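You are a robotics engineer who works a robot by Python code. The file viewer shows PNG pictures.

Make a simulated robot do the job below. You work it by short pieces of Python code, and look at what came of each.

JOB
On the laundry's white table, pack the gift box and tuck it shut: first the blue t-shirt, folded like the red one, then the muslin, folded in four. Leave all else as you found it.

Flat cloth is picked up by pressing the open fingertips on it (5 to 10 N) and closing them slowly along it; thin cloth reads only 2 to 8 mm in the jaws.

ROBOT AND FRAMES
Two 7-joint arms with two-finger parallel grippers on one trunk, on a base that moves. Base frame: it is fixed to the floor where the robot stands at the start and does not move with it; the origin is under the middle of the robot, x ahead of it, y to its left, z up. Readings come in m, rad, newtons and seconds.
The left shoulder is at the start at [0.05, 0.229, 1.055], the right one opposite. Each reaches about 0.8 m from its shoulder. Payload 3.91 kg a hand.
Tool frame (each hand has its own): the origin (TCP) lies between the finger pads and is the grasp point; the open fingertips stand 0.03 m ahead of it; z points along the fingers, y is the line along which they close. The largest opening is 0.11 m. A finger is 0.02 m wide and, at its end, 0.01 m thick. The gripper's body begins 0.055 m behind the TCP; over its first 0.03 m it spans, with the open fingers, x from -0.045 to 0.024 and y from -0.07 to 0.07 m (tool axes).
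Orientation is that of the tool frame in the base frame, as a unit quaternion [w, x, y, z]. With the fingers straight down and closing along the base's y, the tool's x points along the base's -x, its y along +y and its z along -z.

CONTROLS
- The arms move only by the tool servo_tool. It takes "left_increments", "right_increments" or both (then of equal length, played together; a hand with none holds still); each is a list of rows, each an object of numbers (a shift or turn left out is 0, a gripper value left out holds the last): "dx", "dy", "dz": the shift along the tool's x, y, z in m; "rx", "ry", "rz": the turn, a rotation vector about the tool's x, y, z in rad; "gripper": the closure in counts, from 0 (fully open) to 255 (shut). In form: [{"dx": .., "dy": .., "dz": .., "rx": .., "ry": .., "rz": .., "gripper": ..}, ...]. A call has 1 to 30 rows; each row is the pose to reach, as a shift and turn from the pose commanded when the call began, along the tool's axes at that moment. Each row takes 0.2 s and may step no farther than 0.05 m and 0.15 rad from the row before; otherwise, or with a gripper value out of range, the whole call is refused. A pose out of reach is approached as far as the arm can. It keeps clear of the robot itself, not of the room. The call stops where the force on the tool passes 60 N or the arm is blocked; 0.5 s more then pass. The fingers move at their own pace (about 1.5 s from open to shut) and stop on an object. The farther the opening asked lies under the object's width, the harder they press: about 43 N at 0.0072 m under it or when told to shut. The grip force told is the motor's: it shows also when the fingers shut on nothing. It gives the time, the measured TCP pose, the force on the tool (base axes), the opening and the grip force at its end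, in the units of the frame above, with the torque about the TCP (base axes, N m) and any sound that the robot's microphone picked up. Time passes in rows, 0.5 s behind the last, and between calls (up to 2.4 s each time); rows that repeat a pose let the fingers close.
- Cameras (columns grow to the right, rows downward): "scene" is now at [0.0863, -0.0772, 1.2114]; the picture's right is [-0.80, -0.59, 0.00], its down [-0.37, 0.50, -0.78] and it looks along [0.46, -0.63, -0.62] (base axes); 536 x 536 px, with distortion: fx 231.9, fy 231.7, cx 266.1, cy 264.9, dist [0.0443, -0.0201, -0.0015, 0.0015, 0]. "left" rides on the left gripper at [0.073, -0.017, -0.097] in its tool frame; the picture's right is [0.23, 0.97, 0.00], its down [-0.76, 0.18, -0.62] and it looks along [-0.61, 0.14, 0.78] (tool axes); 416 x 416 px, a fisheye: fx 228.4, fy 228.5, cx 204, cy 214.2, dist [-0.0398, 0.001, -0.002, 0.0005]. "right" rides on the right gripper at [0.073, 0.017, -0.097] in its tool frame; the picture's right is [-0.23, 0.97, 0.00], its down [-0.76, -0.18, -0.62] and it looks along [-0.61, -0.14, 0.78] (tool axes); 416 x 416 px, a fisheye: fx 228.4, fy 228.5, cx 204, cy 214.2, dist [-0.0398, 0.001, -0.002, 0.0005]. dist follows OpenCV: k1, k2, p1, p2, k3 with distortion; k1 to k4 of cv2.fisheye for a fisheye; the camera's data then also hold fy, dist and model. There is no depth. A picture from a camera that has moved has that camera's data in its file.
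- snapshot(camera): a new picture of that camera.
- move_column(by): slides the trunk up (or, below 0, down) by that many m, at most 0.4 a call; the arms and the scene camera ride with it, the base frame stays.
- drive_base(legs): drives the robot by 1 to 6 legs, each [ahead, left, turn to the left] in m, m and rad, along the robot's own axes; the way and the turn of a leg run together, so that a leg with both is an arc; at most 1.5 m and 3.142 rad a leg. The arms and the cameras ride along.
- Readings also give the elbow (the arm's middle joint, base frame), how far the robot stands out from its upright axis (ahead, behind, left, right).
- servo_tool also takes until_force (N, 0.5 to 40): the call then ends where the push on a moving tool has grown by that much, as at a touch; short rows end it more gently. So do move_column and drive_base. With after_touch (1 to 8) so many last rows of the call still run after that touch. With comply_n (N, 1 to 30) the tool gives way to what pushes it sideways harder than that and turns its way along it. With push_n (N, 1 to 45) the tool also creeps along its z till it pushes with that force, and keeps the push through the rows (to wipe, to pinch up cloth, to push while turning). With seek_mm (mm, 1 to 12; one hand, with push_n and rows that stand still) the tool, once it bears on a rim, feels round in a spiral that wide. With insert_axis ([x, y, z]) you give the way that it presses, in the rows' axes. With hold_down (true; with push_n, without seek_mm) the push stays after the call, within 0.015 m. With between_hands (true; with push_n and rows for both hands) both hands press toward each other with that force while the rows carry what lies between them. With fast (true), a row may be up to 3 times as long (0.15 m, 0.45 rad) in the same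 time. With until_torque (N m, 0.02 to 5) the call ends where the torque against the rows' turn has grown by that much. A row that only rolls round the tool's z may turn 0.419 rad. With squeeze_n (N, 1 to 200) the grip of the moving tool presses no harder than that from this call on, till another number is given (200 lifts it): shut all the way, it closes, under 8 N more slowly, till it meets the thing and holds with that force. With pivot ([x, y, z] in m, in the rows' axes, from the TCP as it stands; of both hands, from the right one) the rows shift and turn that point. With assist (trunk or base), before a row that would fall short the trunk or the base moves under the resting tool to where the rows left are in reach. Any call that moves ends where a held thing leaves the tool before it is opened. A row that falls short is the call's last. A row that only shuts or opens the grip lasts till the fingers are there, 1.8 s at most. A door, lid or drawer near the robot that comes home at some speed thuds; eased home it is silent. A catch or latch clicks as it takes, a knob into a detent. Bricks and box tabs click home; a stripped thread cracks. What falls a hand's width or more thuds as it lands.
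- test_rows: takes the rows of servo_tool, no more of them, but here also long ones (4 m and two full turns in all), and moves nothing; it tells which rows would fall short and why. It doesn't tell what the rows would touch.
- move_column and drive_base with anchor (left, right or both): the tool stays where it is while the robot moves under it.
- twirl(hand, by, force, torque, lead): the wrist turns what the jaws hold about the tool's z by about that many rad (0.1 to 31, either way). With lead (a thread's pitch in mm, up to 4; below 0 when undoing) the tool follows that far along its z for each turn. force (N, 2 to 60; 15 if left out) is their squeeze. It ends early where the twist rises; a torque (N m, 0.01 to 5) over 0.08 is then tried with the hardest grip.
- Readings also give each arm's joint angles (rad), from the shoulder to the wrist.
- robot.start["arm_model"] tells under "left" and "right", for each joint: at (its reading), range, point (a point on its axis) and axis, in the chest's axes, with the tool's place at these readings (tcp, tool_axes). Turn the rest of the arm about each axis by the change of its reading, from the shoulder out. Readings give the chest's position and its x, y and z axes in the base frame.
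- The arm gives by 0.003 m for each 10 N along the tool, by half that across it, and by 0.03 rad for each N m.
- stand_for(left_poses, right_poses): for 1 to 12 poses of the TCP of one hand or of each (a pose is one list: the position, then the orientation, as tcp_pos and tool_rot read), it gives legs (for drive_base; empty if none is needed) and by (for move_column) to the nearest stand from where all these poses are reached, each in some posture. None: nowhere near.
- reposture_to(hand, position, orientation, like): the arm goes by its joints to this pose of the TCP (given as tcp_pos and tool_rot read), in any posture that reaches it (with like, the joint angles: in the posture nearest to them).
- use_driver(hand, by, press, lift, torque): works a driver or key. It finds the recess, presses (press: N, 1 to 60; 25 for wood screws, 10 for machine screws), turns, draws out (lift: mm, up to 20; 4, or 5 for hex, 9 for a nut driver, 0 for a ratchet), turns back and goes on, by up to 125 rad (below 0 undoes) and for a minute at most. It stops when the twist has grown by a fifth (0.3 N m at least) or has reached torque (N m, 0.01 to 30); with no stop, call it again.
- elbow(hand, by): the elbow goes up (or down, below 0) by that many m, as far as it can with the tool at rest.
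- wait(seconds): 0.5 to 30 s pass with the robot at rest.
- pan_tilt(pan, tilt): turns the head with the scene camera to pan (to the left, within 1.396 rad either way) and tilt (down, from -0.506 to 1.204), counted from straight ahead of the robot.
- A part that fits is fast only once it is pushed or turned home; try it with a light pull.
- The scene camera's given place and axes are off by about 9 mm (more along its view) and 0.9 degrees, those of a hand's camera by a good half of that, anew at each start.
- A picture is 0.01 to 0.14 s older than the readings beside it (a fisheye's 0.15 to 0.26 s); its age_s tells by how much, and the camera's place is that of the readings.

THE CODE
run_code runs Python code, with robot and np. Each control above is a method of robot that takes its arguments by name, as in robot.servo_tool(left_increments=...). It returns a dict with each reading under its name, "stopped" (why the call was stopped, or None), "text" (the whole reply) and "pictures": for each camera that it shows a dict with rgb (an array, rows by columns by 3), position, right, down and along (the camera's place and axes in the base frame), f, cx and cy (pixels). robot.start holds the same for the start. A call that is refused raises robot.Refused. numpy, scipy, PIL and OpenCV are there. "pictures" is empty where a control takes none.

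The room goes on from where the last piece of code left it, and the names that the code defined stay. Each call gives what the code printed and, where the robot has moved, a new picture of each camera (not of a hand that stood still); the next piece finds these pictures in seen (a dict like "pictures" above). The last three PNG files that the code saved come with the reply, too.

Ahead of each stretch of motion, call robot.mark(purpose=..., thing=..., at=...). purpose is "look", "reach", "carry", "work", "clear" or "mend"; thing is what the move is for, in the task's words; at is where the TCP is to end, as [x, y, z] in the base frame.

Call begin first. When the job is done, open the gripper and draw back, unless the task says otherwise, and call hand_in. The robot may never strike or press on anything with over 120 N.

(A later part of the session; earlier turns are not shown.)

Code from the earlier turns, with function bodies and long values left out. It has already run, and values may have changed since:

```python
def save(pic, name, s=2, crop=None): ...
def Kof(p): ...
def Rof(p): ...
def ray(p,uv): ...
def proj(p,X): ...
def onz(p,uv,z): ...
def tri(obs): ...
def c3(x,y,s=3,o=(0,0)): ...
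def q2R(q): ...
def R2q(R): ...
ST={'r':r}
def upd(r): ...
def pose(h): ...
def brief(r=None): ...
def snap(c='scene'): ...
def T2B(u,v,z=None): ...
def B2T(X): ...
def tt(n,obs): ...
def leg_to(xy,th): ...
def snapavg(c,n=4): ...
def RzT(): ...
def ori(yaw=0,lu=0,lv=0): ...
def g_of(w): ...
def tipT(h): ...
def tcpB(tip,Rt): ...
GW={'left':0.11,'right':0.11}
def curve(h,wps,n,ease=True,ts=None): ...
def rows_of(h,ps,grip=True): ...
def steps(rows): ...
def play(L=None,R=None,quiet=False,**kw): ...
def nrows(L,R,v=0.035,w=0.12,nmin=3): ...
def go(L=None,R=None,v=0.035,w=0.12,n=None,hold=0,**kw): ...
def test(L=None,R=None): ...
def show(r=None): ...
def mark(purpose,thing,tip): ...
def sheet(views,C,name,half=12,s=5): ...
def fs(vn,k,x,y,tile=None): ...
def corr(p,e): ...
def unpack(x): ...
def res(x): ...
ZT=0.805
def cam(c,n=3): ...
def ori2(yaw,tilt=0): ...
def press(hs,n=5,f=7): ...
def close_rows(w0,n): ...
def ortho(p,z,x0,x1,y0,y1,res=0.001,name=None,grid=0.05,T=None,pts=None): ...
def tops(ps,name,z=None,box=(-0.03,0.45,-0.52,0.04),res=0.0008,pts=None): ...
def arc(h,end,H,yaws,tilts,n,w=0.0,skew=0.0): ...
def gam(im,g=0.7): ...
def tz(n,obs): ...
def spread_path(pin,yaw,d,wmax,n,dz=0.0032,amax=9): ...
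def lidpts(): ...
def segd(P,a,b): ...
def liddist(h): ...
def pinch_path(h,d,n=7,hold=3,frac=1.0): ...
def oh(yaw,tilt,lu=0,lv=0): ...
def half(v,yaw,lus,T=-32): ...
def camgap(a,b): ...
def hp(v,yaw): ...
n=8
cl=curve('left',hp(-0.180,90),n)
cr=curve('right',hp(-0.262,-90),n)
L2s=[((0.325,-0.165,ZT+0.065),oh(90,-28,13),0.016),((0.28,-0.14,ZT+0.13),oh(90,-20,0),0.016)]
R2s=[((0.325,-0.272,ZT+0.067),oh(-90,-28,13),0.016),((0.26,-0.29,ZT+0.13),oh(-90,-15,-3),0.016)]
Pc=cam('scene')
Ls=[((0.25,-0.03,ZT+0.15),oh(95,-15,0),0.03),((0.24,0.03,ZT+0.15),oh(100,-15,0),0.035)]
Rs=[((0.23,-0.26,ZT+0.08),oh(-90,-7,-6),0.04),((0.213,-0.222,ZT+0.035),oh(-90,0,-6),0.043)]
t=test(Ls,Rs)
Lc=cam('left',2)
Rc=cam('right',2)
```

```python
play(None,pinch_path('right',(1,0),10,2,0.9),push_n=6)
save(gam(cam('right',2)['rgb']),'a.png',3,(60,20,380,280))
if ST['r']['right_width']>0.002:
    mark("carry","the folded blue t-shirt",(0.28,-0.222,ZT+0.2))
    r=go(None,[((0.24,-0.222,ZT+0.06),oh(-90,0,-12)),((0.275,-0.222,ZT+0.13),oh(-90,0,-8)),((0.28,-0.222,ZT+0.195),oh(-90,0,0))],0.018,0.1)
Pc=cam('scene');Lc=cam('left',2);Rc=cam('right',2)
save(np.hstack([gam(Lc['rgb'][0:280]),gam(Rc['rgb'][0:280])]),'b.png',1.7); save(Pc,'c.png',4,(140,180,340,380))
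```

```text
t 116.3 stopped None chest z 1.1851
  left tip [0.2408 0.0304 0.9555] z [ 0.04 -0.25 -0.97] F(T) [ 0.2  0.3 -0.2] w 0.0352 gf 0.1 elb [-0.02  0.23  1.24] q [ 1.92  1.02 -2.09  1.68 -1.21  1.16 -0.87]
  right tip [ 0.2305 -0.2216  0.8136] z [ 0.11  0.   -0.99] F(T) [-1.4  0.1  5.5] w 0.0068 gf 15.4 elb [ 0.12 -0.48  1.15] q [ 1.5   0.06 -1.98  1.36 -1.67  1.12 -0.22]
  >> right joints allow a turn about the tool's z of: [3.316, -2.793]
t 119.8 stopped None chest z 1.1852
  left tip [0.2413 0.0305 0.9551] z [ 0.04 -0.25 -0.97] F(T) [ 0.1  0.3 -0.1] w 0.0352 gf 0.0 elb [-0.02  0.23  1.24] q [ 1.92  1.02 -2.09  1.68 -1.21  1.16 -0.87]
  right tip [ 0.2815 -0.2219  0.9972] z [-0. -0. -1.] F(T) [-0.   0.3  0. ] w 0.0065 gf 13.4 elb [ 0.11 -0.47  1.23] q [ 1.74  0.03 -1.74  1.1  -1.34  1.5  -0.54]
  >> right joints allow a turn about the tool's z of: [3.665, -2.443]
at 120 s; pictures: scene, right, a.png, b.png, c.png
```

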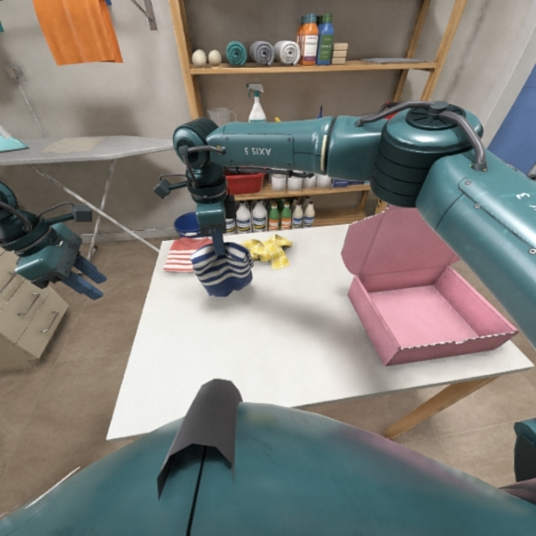

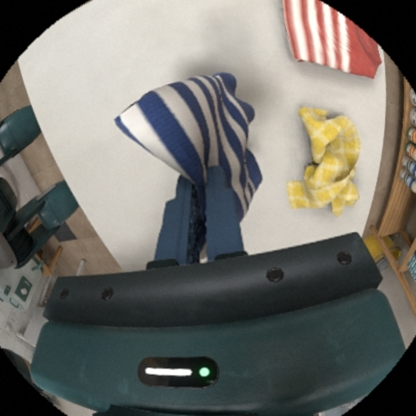

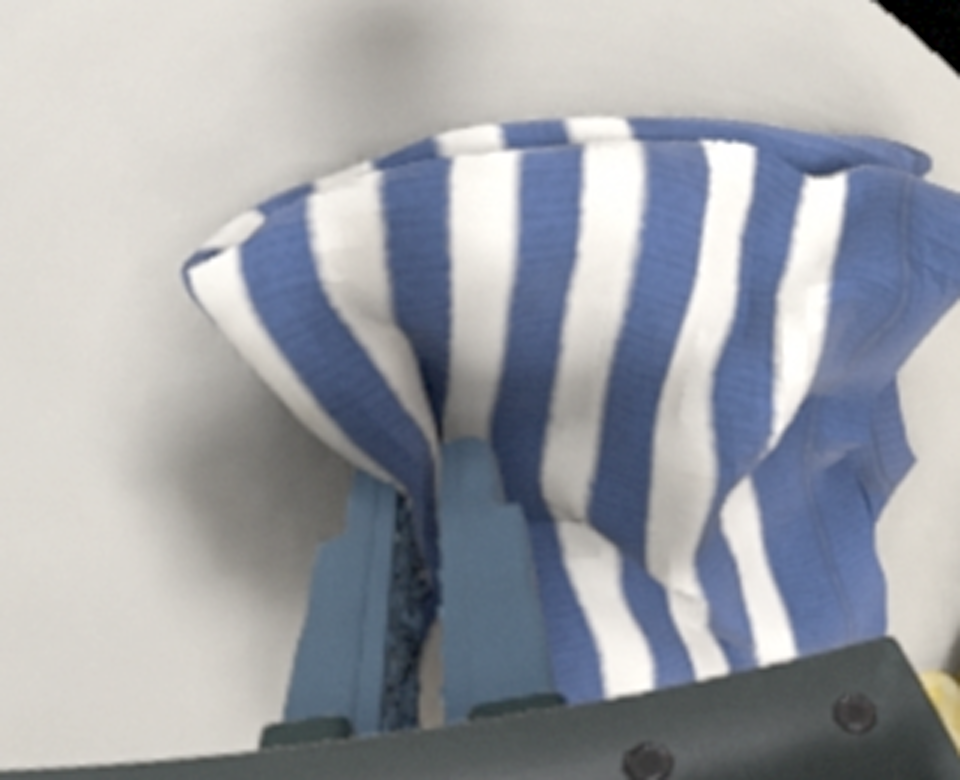

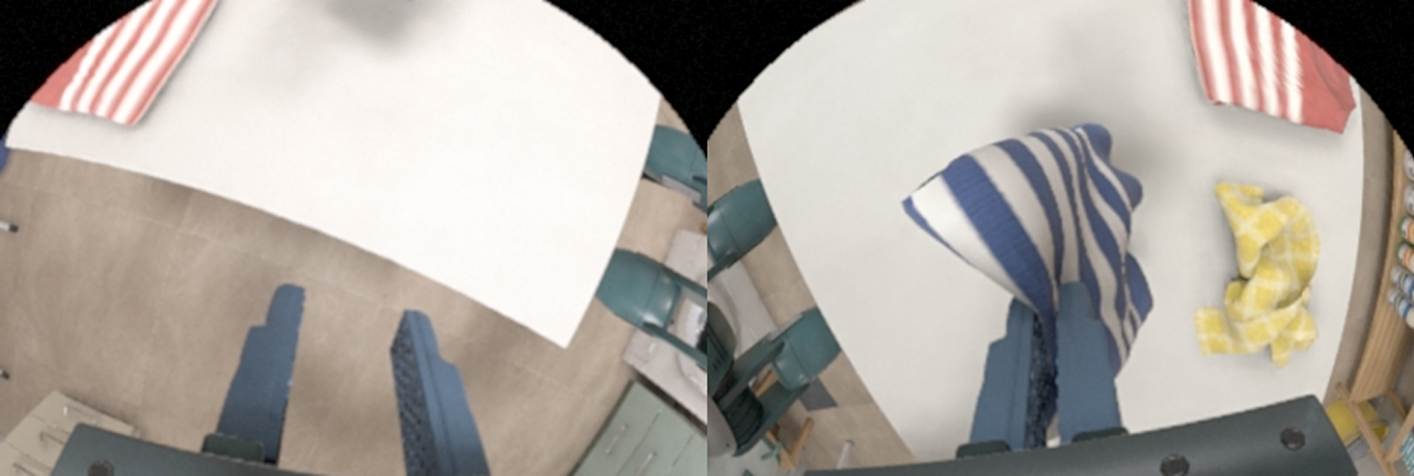

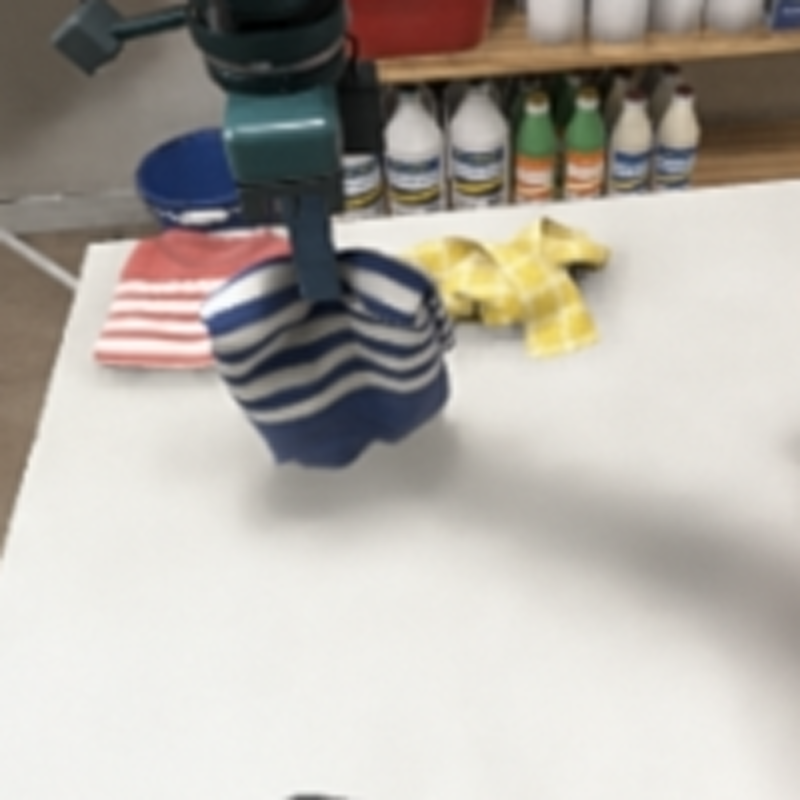

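```python
def onu(p,uv,u):
    d=RzT().T@ray(p,uv)[0]; o_=B2T(p['position']); return o_+d*(u-o_[0])/d[0]
def onv(p,uv,v):
    d=RzT().T@ray(p,uv)[0]; o_=B2T(p['position']); return o_+d*(v-o_[1])/d[1]
for q in ((340,466),(277,462),(440,410),(203,312),(450,340)): print(onu(Pc,c3(*q,4,(140,180)),0.275)-[0,0,ZT])
Rs=[((0.19,-0.32,ZT+0.245),ori(-55)),((0.158,-0.47,ZT+0.27),ori(-10)),((0.158,-0.66,ZT+0.27),ori(0)),((0.158,-0.755,ZT+0.235),ori(0)),((0.158,-0.765,ZT+0.19),ori(0))]
n=nrows(None,Rs,0.035,0.13); print(n)
t=test(None,Rs+[((0.158,-0.77,ZT+0.15),ori(0)),((0.158,-0.70,ZT+0.09),ori(0,0,12)),((0.158,-0.635,ZT+0.035),ori(0,0,20))])
```

```text
[ 0.275  -0.2129  0.0422]
[ 0.275  -0.1738  0.054 ]
[ 0.275  -0.2818  0.0857]
[ 0.275  -0.1567  0.1873]
[ 0.275  -0.2909  0.1463]
30
every row is in reach
at 121 s; pictures: scene
```

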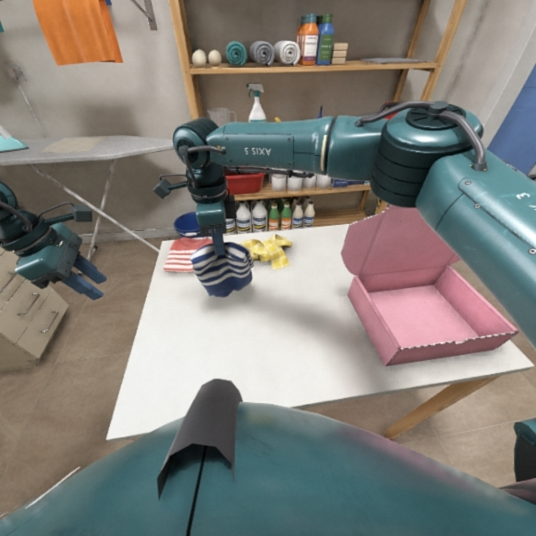

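```python
mark("carry","the folded blue t-shirt into the gift box",(0.158,-0.635,ZT+0.035))
Rs=[((0.19,-0.32,ZT+0.24),ori(-55)),((0.158,-0.47,ZT+0.26),ori(-10)),((0.158,-0.66,ZT+0.26),ori(0)),((0.158,-0.755,ZT+0.225),ori(0)),((0.158,-0.768,ZT+0.175),ori(0))]
r=go(None,Rs,n=30); liddist('right')
Pc=cam('scene');Rc=cam('right',2)
save(gam(Rc['rgb']),'b.png',3); save(Pc,'c.png',4,(330,150,536,380))
```

```text
t 127.3 stopped None chest z 1.1857
  left tip [0.2412 0.0304 0.9552] z [ 0.04 -0.25 -0.97] F(T) [ 0.2  0.6 -0.1] w 0.0352 gf 0.1 elb [-0.02  0.23  1.24] q [ 1.92  1.02 -2.09  1.68 -1.21  1.16 -0.87]
  right tip [ 0.1576 -0.7682  0.981 ] z [-0.  0. -1.] F(T) [0.3 0.2 0. ] w 0.0063 gf 12.9 elb [-0.14 -0.79  1.19] q [ 1.64  1.47 -1.6   1.59 -1.56  1.61 -3.01]
  >> right joints allow a turn about the tool's z of: [5.934, 0.0]
right forearm axis to lid 0.11 hand axis to lid 0.1
at 128 s; pictures: scene, right, b.png, c.png
```

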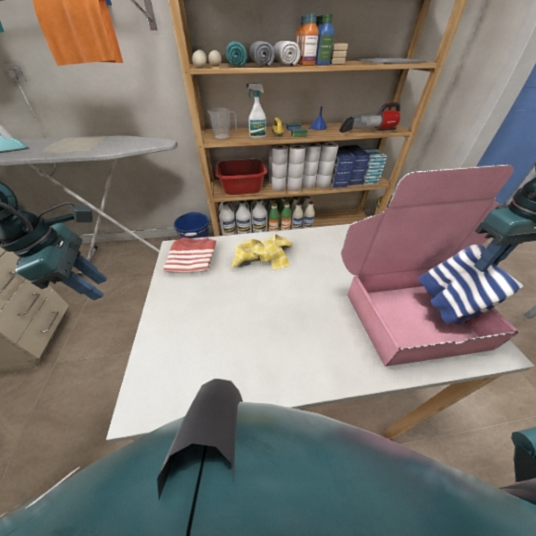

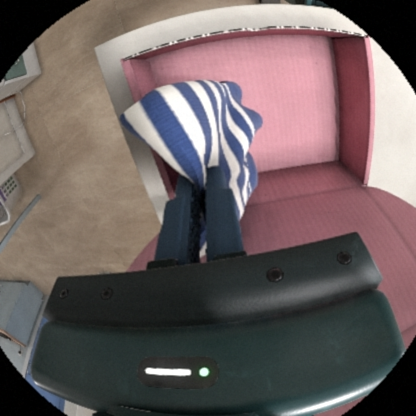

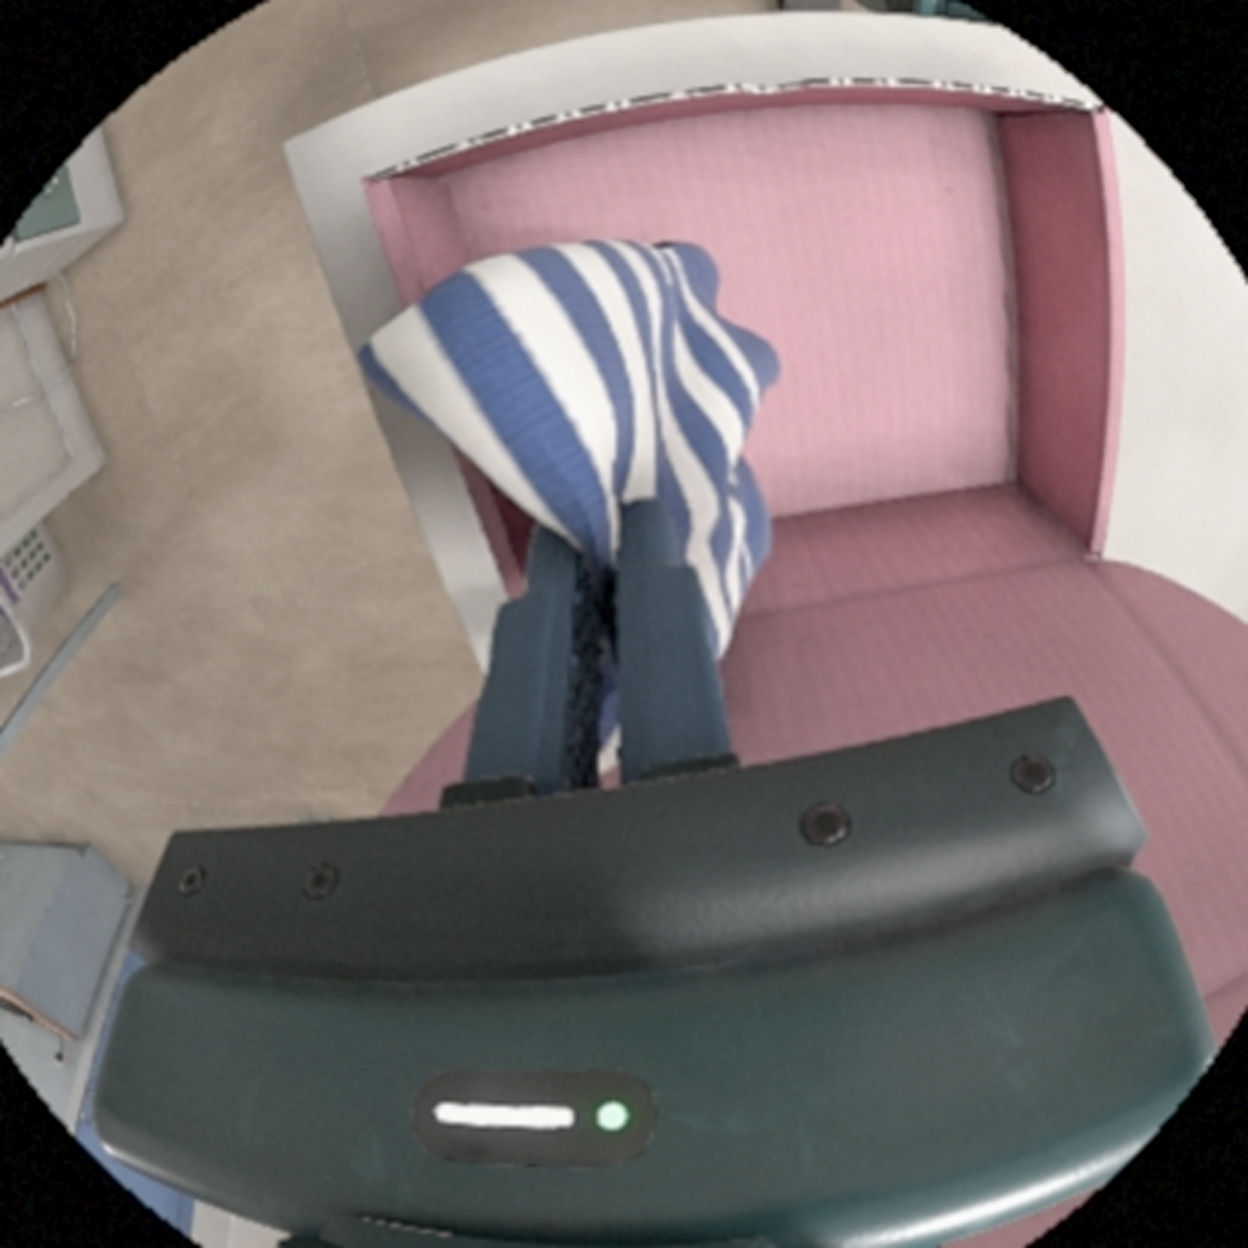

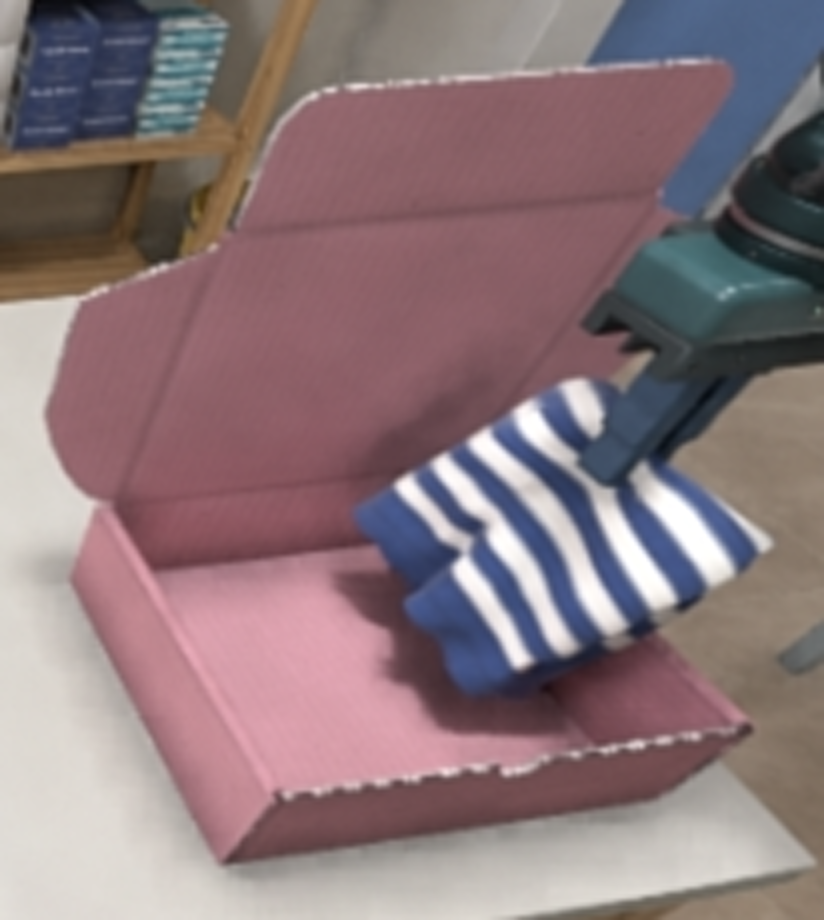

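```python
r=go(None,[((0.158,-0.735,ZT+0.162),ori(0,0,22)),((0.158,-0.705,ZT+0.132),ori(0,0,42))],0.012,0.1); liddist('right')
Pc=cam('scene');Rc=cam('right',2)
save(gam(Rc['rgb']),'b.png',3,(0,0,416,280)); save(Pc,'c.png',4,(300,150,536,380))
```

```text
t 131.6 stopped None chest z 1.1861
  left tip [0.2413 0.0304 0.9551] z [ 0.04 -0.25 -0.97] F(T) [ 0.4  0.6 -0.2] w 0.0352 gf 0.1 elb [-0.02  0.23  1.24] q [ 1.91  1.02 -2.08  1.68 -1.22  1.16 -0.87]
  right tip [ 0.1576 -0.7053  0.9367] z [ 0.   -0.67 -0.74] F(T) [-0.2  0.2  0.2] w 0.0061 gf 12.5 elb [-0.05 -0.76  1.18] q [ 1.58  1.17 -1.87  1.98 -2.18  1.85 -2.32]
  >> right joints allow a turn about the tool's z of: [5.411, -0.698]
right forearm axis to lid 0.104 hand axis to lid 0.101
at 132 s; pictures: scene, right, b.png, c.png
```

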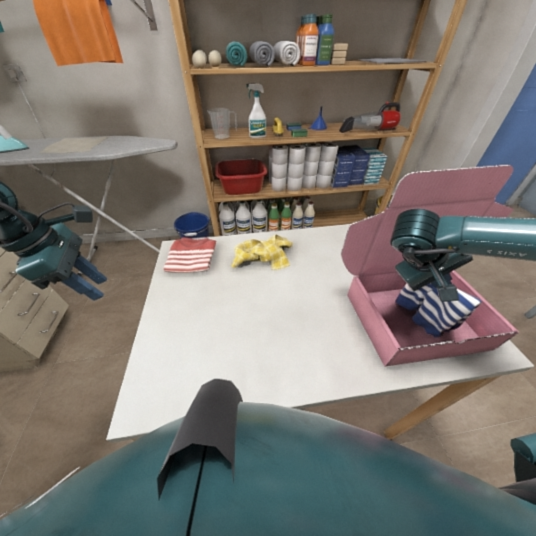

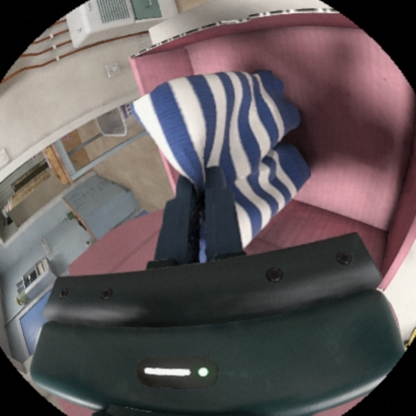

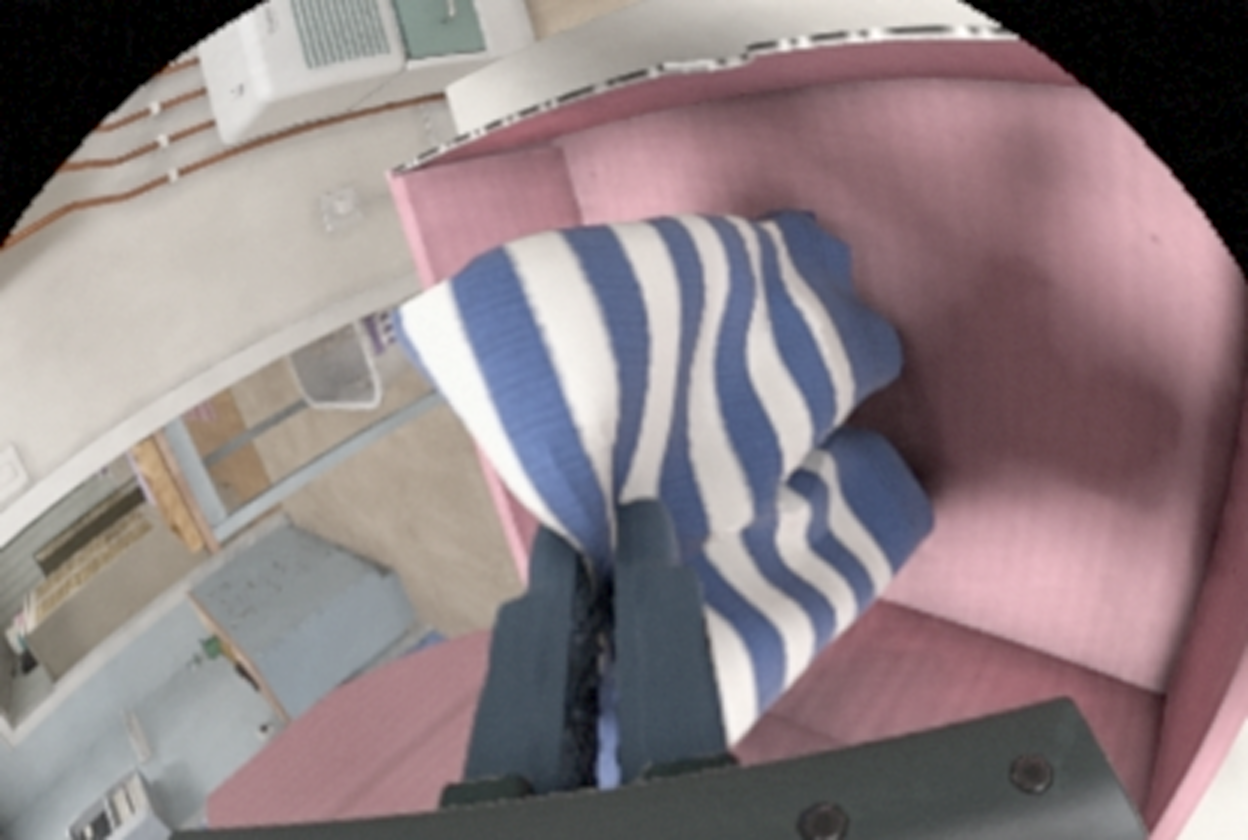

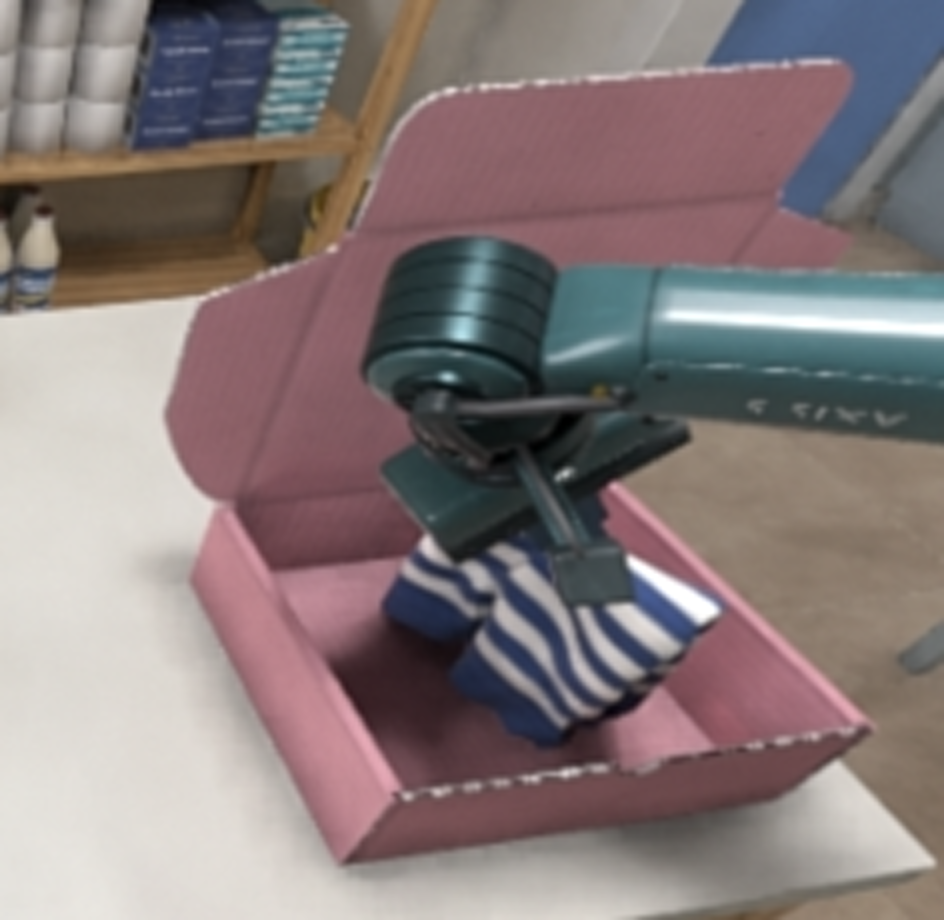

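```python
os_=(300,150)
tz('far hem',[(Rc,c3(932,518)),(Pc,c3(386,610,4,os_))]);tz('near bump',[(Rc,c3(903,362)),(Pc,c3(455,680,4,os_))]);tz('near corner',[(Rc,c3(812,212)),(Pc,c3(545,743,4,os_))]);tz('top corner',[(Rc,c3(398,318)),(Pc,c3(722,606,4,os_))]);
```

```text
far hem [ 0.2115 -0.6757  0.0075] [0.0002, 0.0002]
near bump [ 0.1514 -0.6836  0.0123] [0.0009, 0.0009]
near corner [ 0.1017 -0.7078  0.0141] [0.0003, 0.0003]
top corner [ 0.0971 -0.7261  0.1501] [0.0005, 0.0005]
at 132 s; pictures: none, as the robot has not moved
```

```python
Rs=[((0.159,-0.74,ZT+0.152),ori(0,0,42)),((0.16,-0.79,ZT+0.148),ori(0,0,42)),((0.16,-0.788,ZT+0.128),ori(0,0,42)),((0.16,-0.75,ZT+0.116),ori(0,0,42)),((0.16,-0.70,ZT+0.093),ori(0,0,40))]
t=test(None,Rs)
if 'every row' in t['text']: r=go(None,Rs,0.016,0.1); liddist('right')
Pc=cam('scene');Rc=cam('right',2)
save(gam(Rc['rgb']),'b.png',3,(0,0,416,280)); save(Pc,'c.png',4,(300,150,536,380))
```

```text
every row is in reach
t 139.1 stopped None chest z 1.186
  left tip [0.2413 0.0304 0.9551] z [ 0.04 -0.25 -0.97] F(T) [ 0.4  0.6 -0.2] w 0.0352 gf 0.1 elb [-0.02  0.23  1.24] q [ 1.91  1.02 -2.08  1.68 -1.22  1.16 -0.87]
  right tip [ 0.1608 -0.6994  0.898 ] z [ 0.   -0.64 -0.77] F(T) [0.2 0.1 0.3] w 0.0061 gf 12.1 elb [-0.04 -0.75  1.17] q [ 1.53  1.13 -1.92  1.93 -2.19  1.75 -2.28]
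  >> right joints allow a turn about the tool's z of: [5.411, -0.698]
right forearm axis to lid 0.099 hand axis to lid 0.097
at 139 s; pictures: scene, right, b.png, c.png
```

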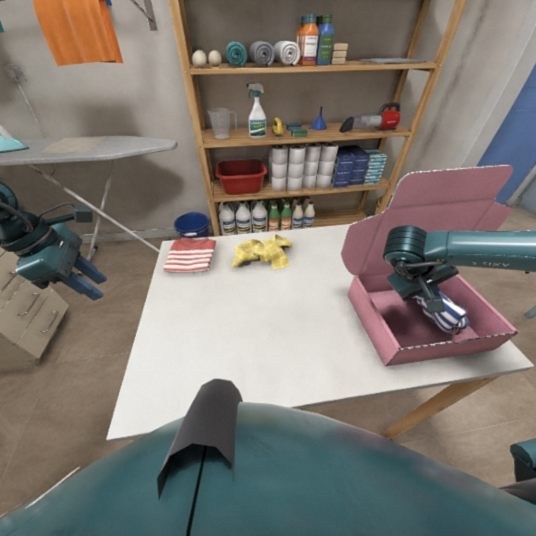

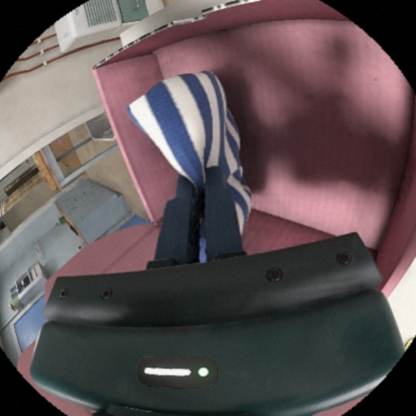

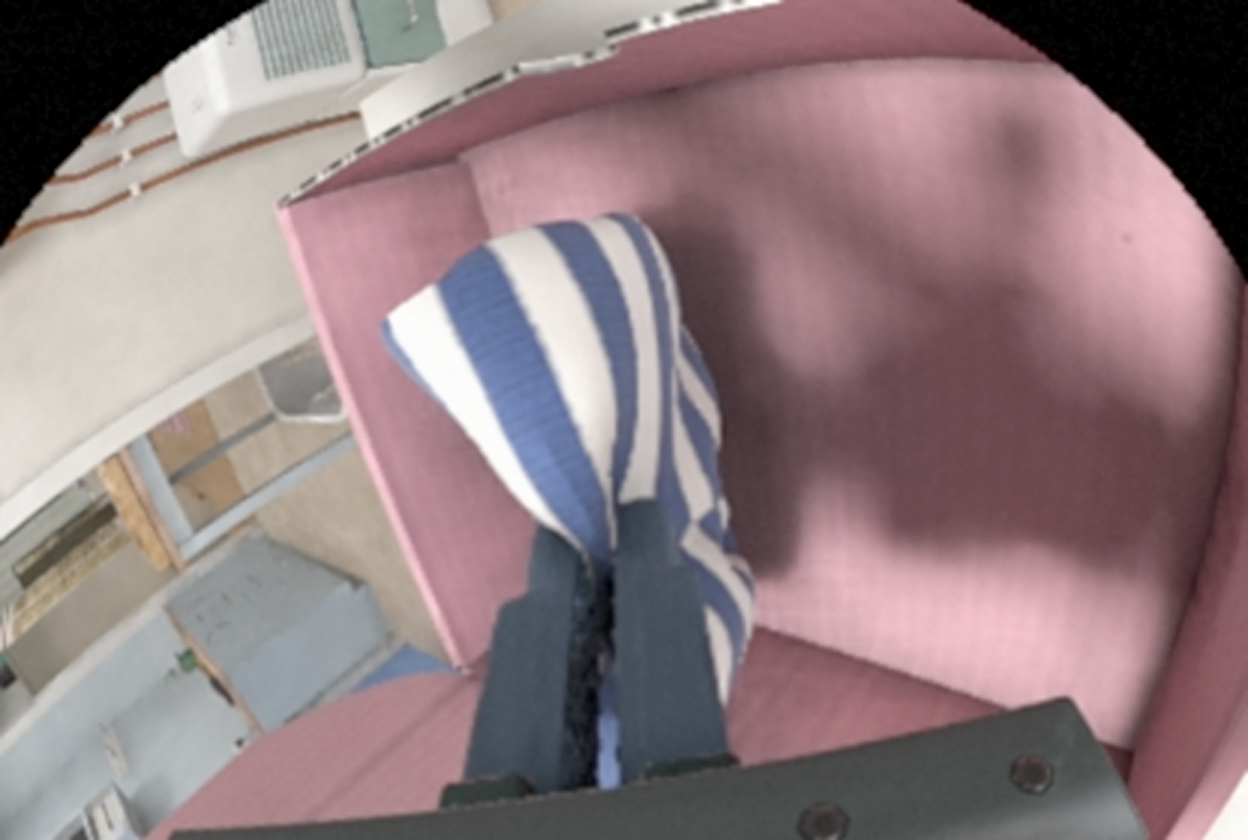

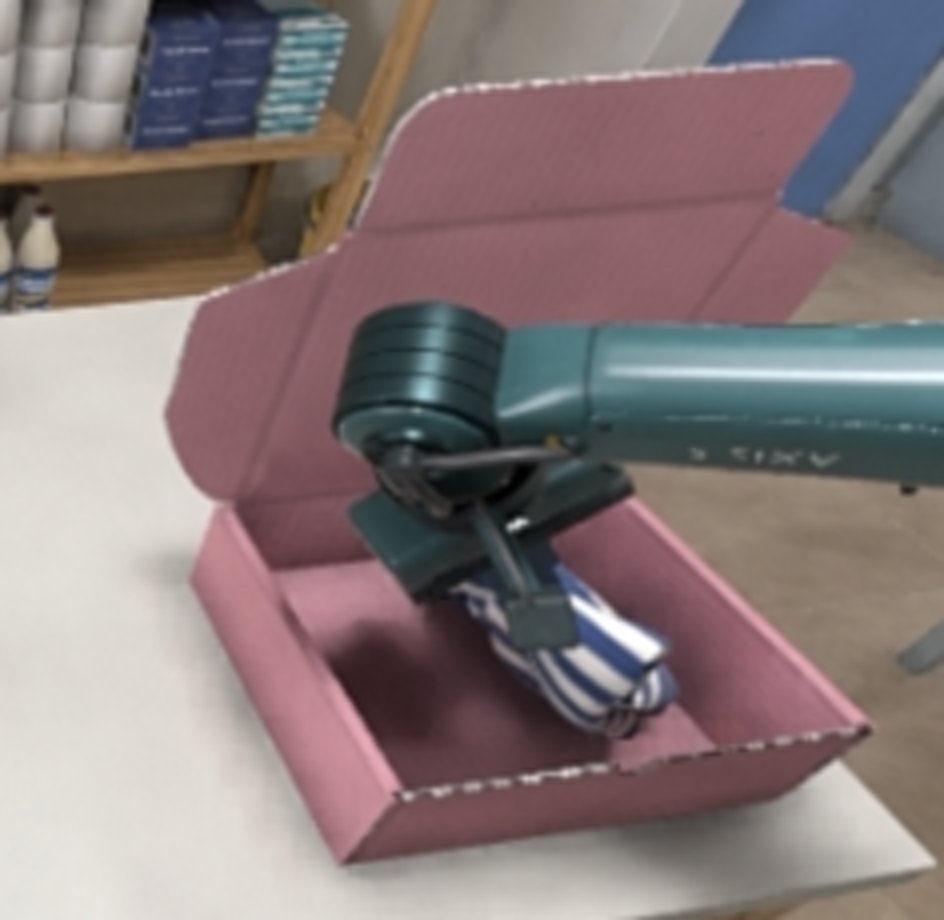

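```python
Rs=[((0.159,-0.662,ZT+0.064),ori(0,0,33)),((0.158,-0.634,ZT+0.040),ori(0,0,22))]
r=go(None,Rs,0.014,0.1); liddist('right')
Pc=cam('scene');Rc=cam('right',2)
save(gam(Rc['rgb']),'b.png',3,(0,0,416,280)); save(Pc,'c.png',4,(300,150,536,380))
```

```text
t 141.5 stopped None chest z 1.186
  left tip [0.2412 0.0305 0.9551] z [ 0.04 -0.25 -0.97] F(T) [ 0.2  0.6 -0.3] w 0.0352 gf 0.0 elb [-0.02  0.23  1.24] q [ 1.91  1.02 -2.08  1.68 -1.22  1.16 -0.87]
  right tip [ 0.1577 -0.6346  0.8449] z [ 0.   -0.38 -0.93] F(T) [-0.   0.1  0.2] w 0.0061 gf 12.2 elb [-0.04 -0.75  1.16] q [ 1.42  1.11 -1.84  1.92 -2.04  1.52 -2.23]
  >> right joints allow a turn about the tool's z of: [5.411, -0.698]
right forearm axis to lid 0.101 hand axis to lid 0.1
at 142 s; pictures: scene, right, b.png, c.png
```

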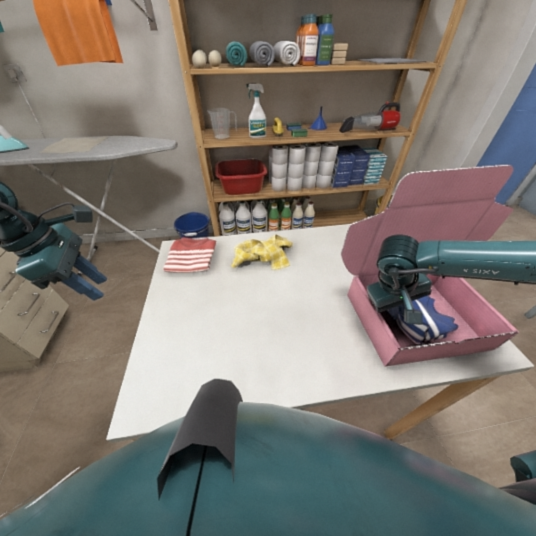

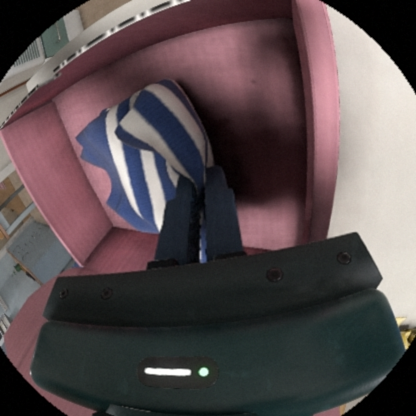

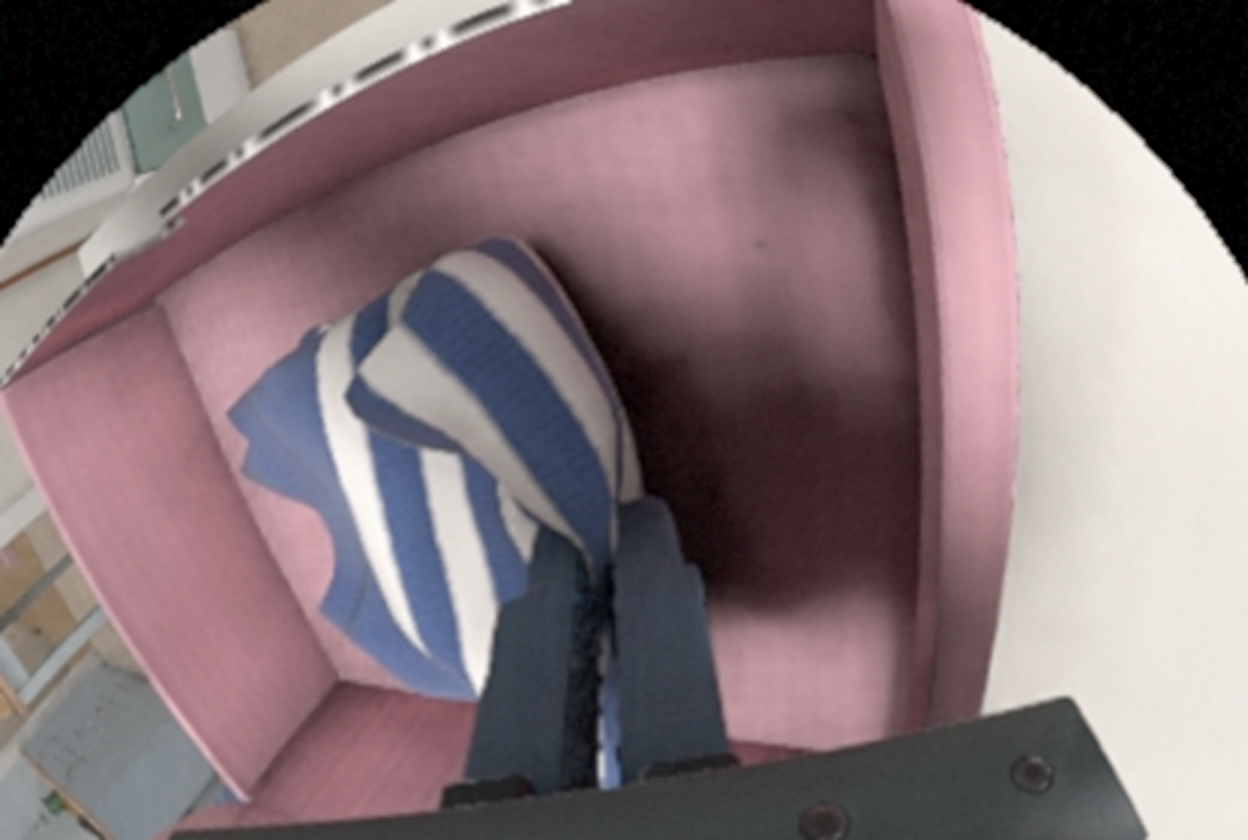

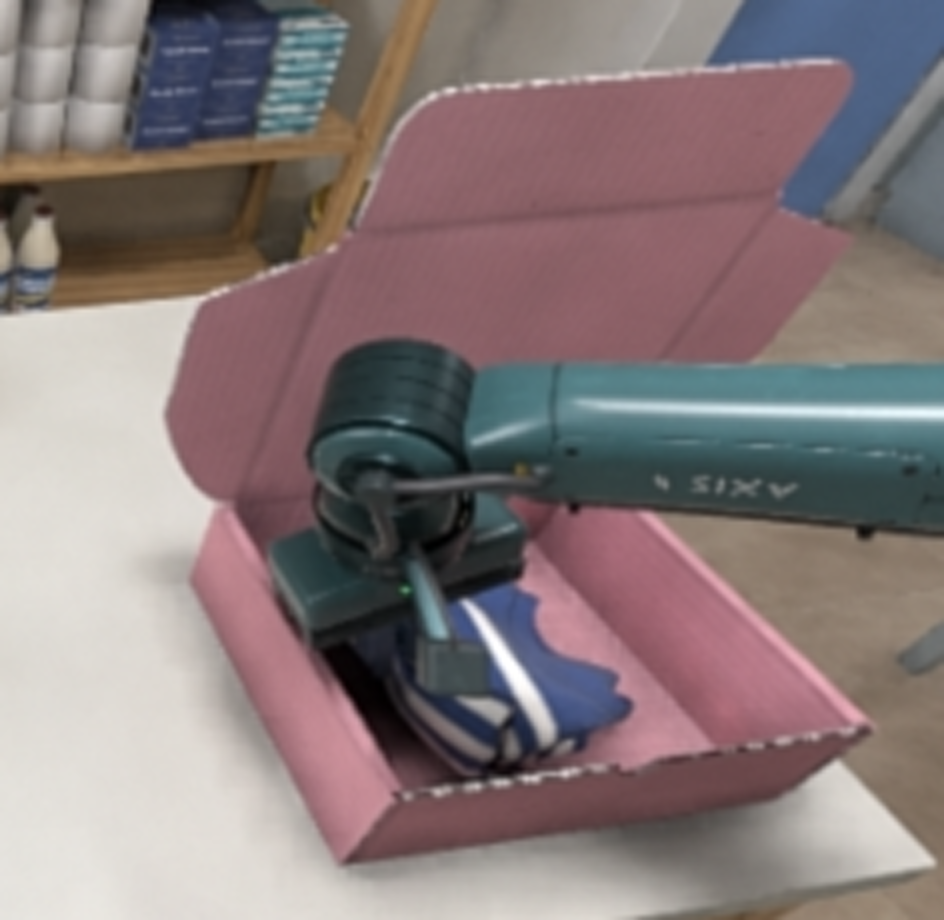

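```python
mark("clear","the folded blue t-shirt",(0.15,-0.62,ZT+0.17))
r=upd(robot.servo_tool(right_increments=[{'gripper':g_of(0.022)}])); GW['right']=0.022
r=go(None,[((0.157,-0.612,ZT+0.085),ori(0,0,20),0.022),((0.15,-0.61,ZT+0.16),ori(-5,0,8),0.022)],0.02,0.1)
Pc=cam('scene');Rc=cam('right',3)
save(gam(Rc['rgb']),'b.png',4,(40,0,340,260)); save(Pc,'c.png',4,(300,150,536,380))
tops([Rc],'a.png',z=ZT+0.015,res=0.0004,box=(0.03,0.29,-0.85,-0.54))
```

```text
t 144.8 stopped None chest z 1.186
  left tip [0.2411 0.0303 0.9552] z [ 0.04 -0.25 -0.97] F(T) [ 0.5  0.5 -0.4] w 0.0352 gf 0.1 elb [-0.02  0.23  1.24] q [ 1.91  1.02 -2.08  1.68 -1.22  1.16 -0.87]
  right tip [ 0.1499 -0.609   0.9656] z [-0.01 -0.14 -0.99] F(T) [0.3 0.  0.3] w 0.022 gf 0.1 elb [-0.08 -0.77  1.19] q [ 1.61  1.26 -1.62  2.02 -1.67  1.65 -2.3 ]
  >> right joints allow a turn about the tool's z of: [5.236, -0.698]
at 145 s; pictures: scene, right, b.png, c.png, a.png
```

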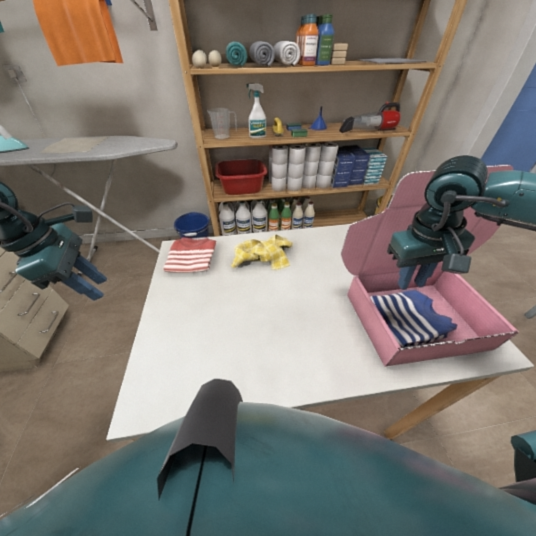

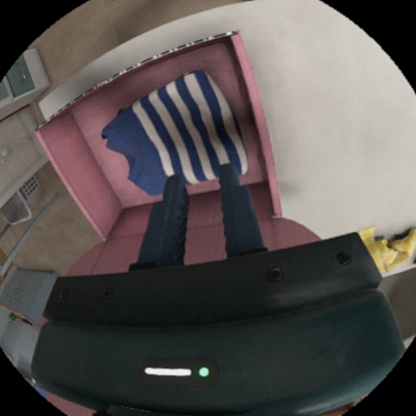

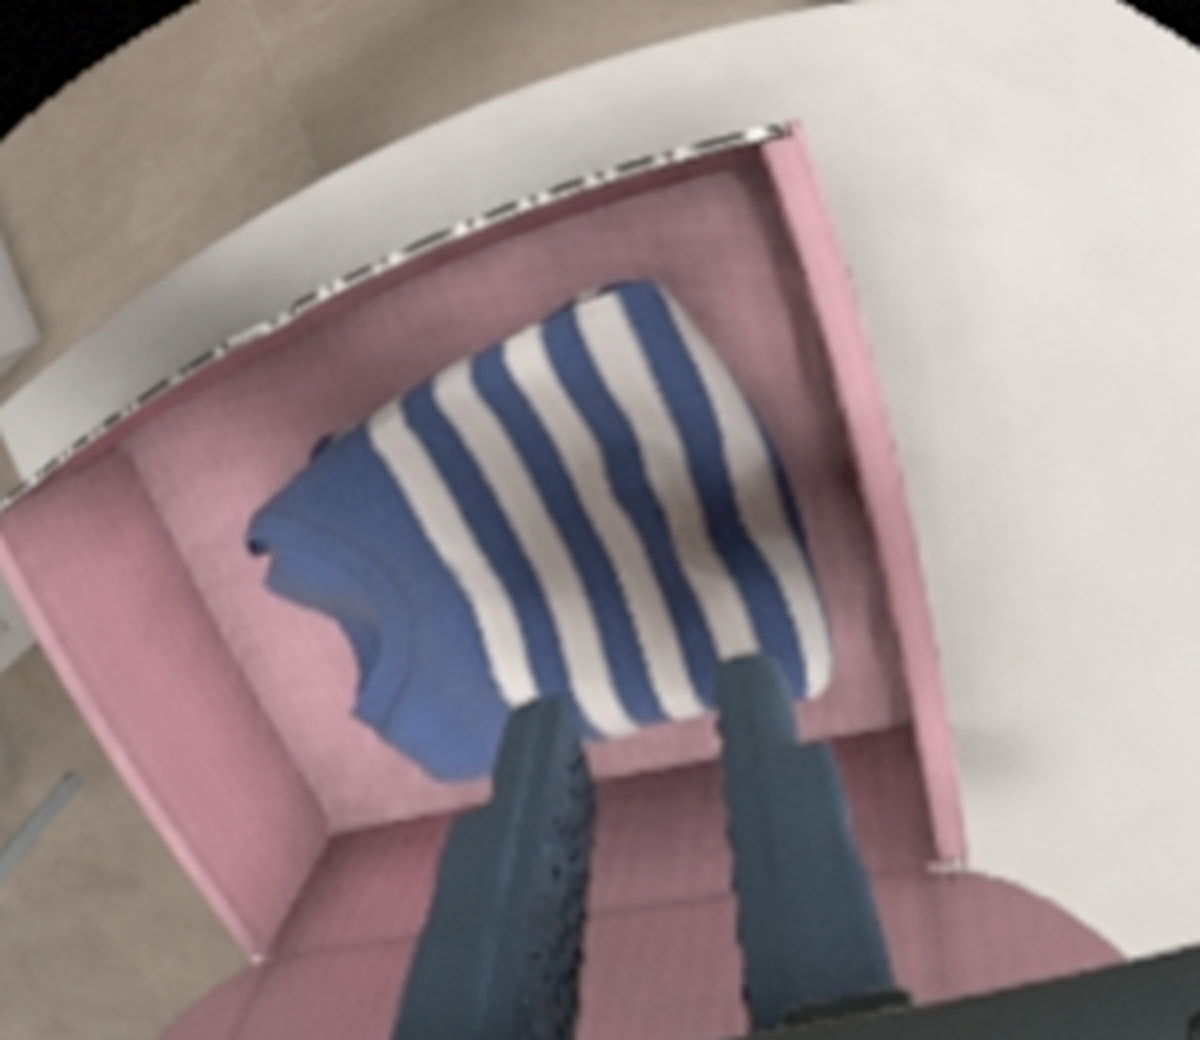

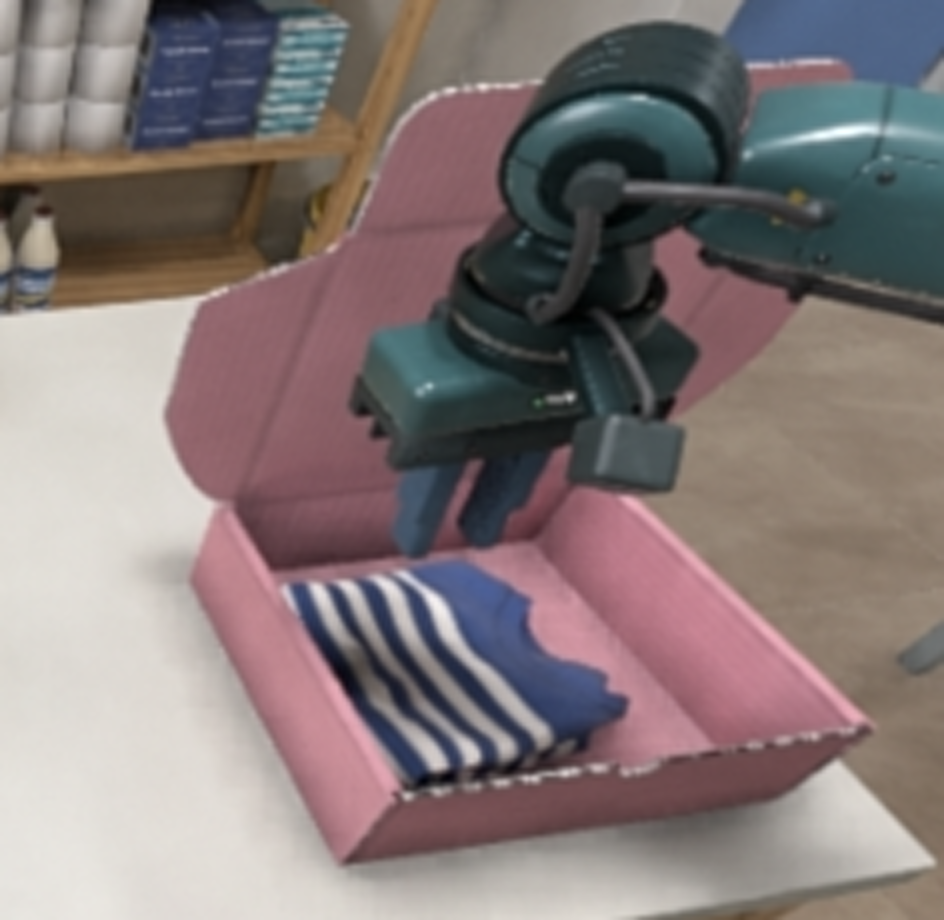

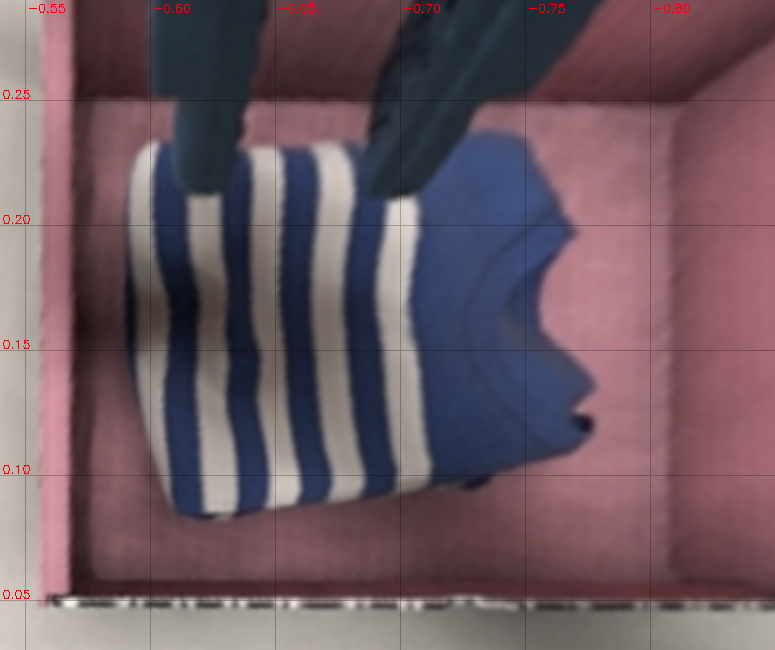

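```python
mark("reach","the muslin",(0.38,-0.24,ZT+0.11))
Ls=[((0.33,-0.12,ZT+0.14),oh(95,-15,-12),0.035),((0.385,-0.235,ZT+0.11),oh(90,-12,-15),0.035)]
Rs=[((0.14,-0.5,ZT+0.17),ori(-25,0,0),0.03),((0.2,-0.40,ZT+0.16),ori(-40,-12,0),0.035)]
t=test(Ls,Rs)
if 'every row' in t['text']: r=go(Ls,Rs,0.04,0.12); liddist('right')
Pc=cam('scene',4);Lc=cam('left',6);Rc=cam('right',4)
save(Lc,'b.png',3); tops([Lc],'a.png',z=ZT+0.012,res=0.00025,box=(0.35,0.60,-0.49,-0.20))
```

```text
every row is in reach
t 147.3 stopped None chest z 1.1852
  left tip [ 0.3843 -0.2358  0.9147] z [ 0.25 -0.21 -0.95] F(T) [ 0.3  0.4 -0.3] w 0.0352 gf 0.2 elb [0.12 0.   1.21] q [ 1.67  0.14 -2.01  1.02 -1.3   0.94 -0.78]
  right tip [ 0.2005 -0.4001  0.9647] z [ 0.21 -0.   -0.98] F(T) [-0.1 -0.1  0.2] w 0.0352 gf 0.1 elb [ 0.04 -0.68  1.19] q [ 1.6   0.76 -1.62  2.02 -1.77  1.48 -1.17]
  >> left joints allow a turn about the tool's z of: [2.094, -4.014]
  >> right joints allow a turn about the tool's z of: [4.189, -1.745]
right forearm axis to lid 0.165 hand axis to lid 0.115
at 147 s; pictures: scene, right, left, b.png, a.png
```

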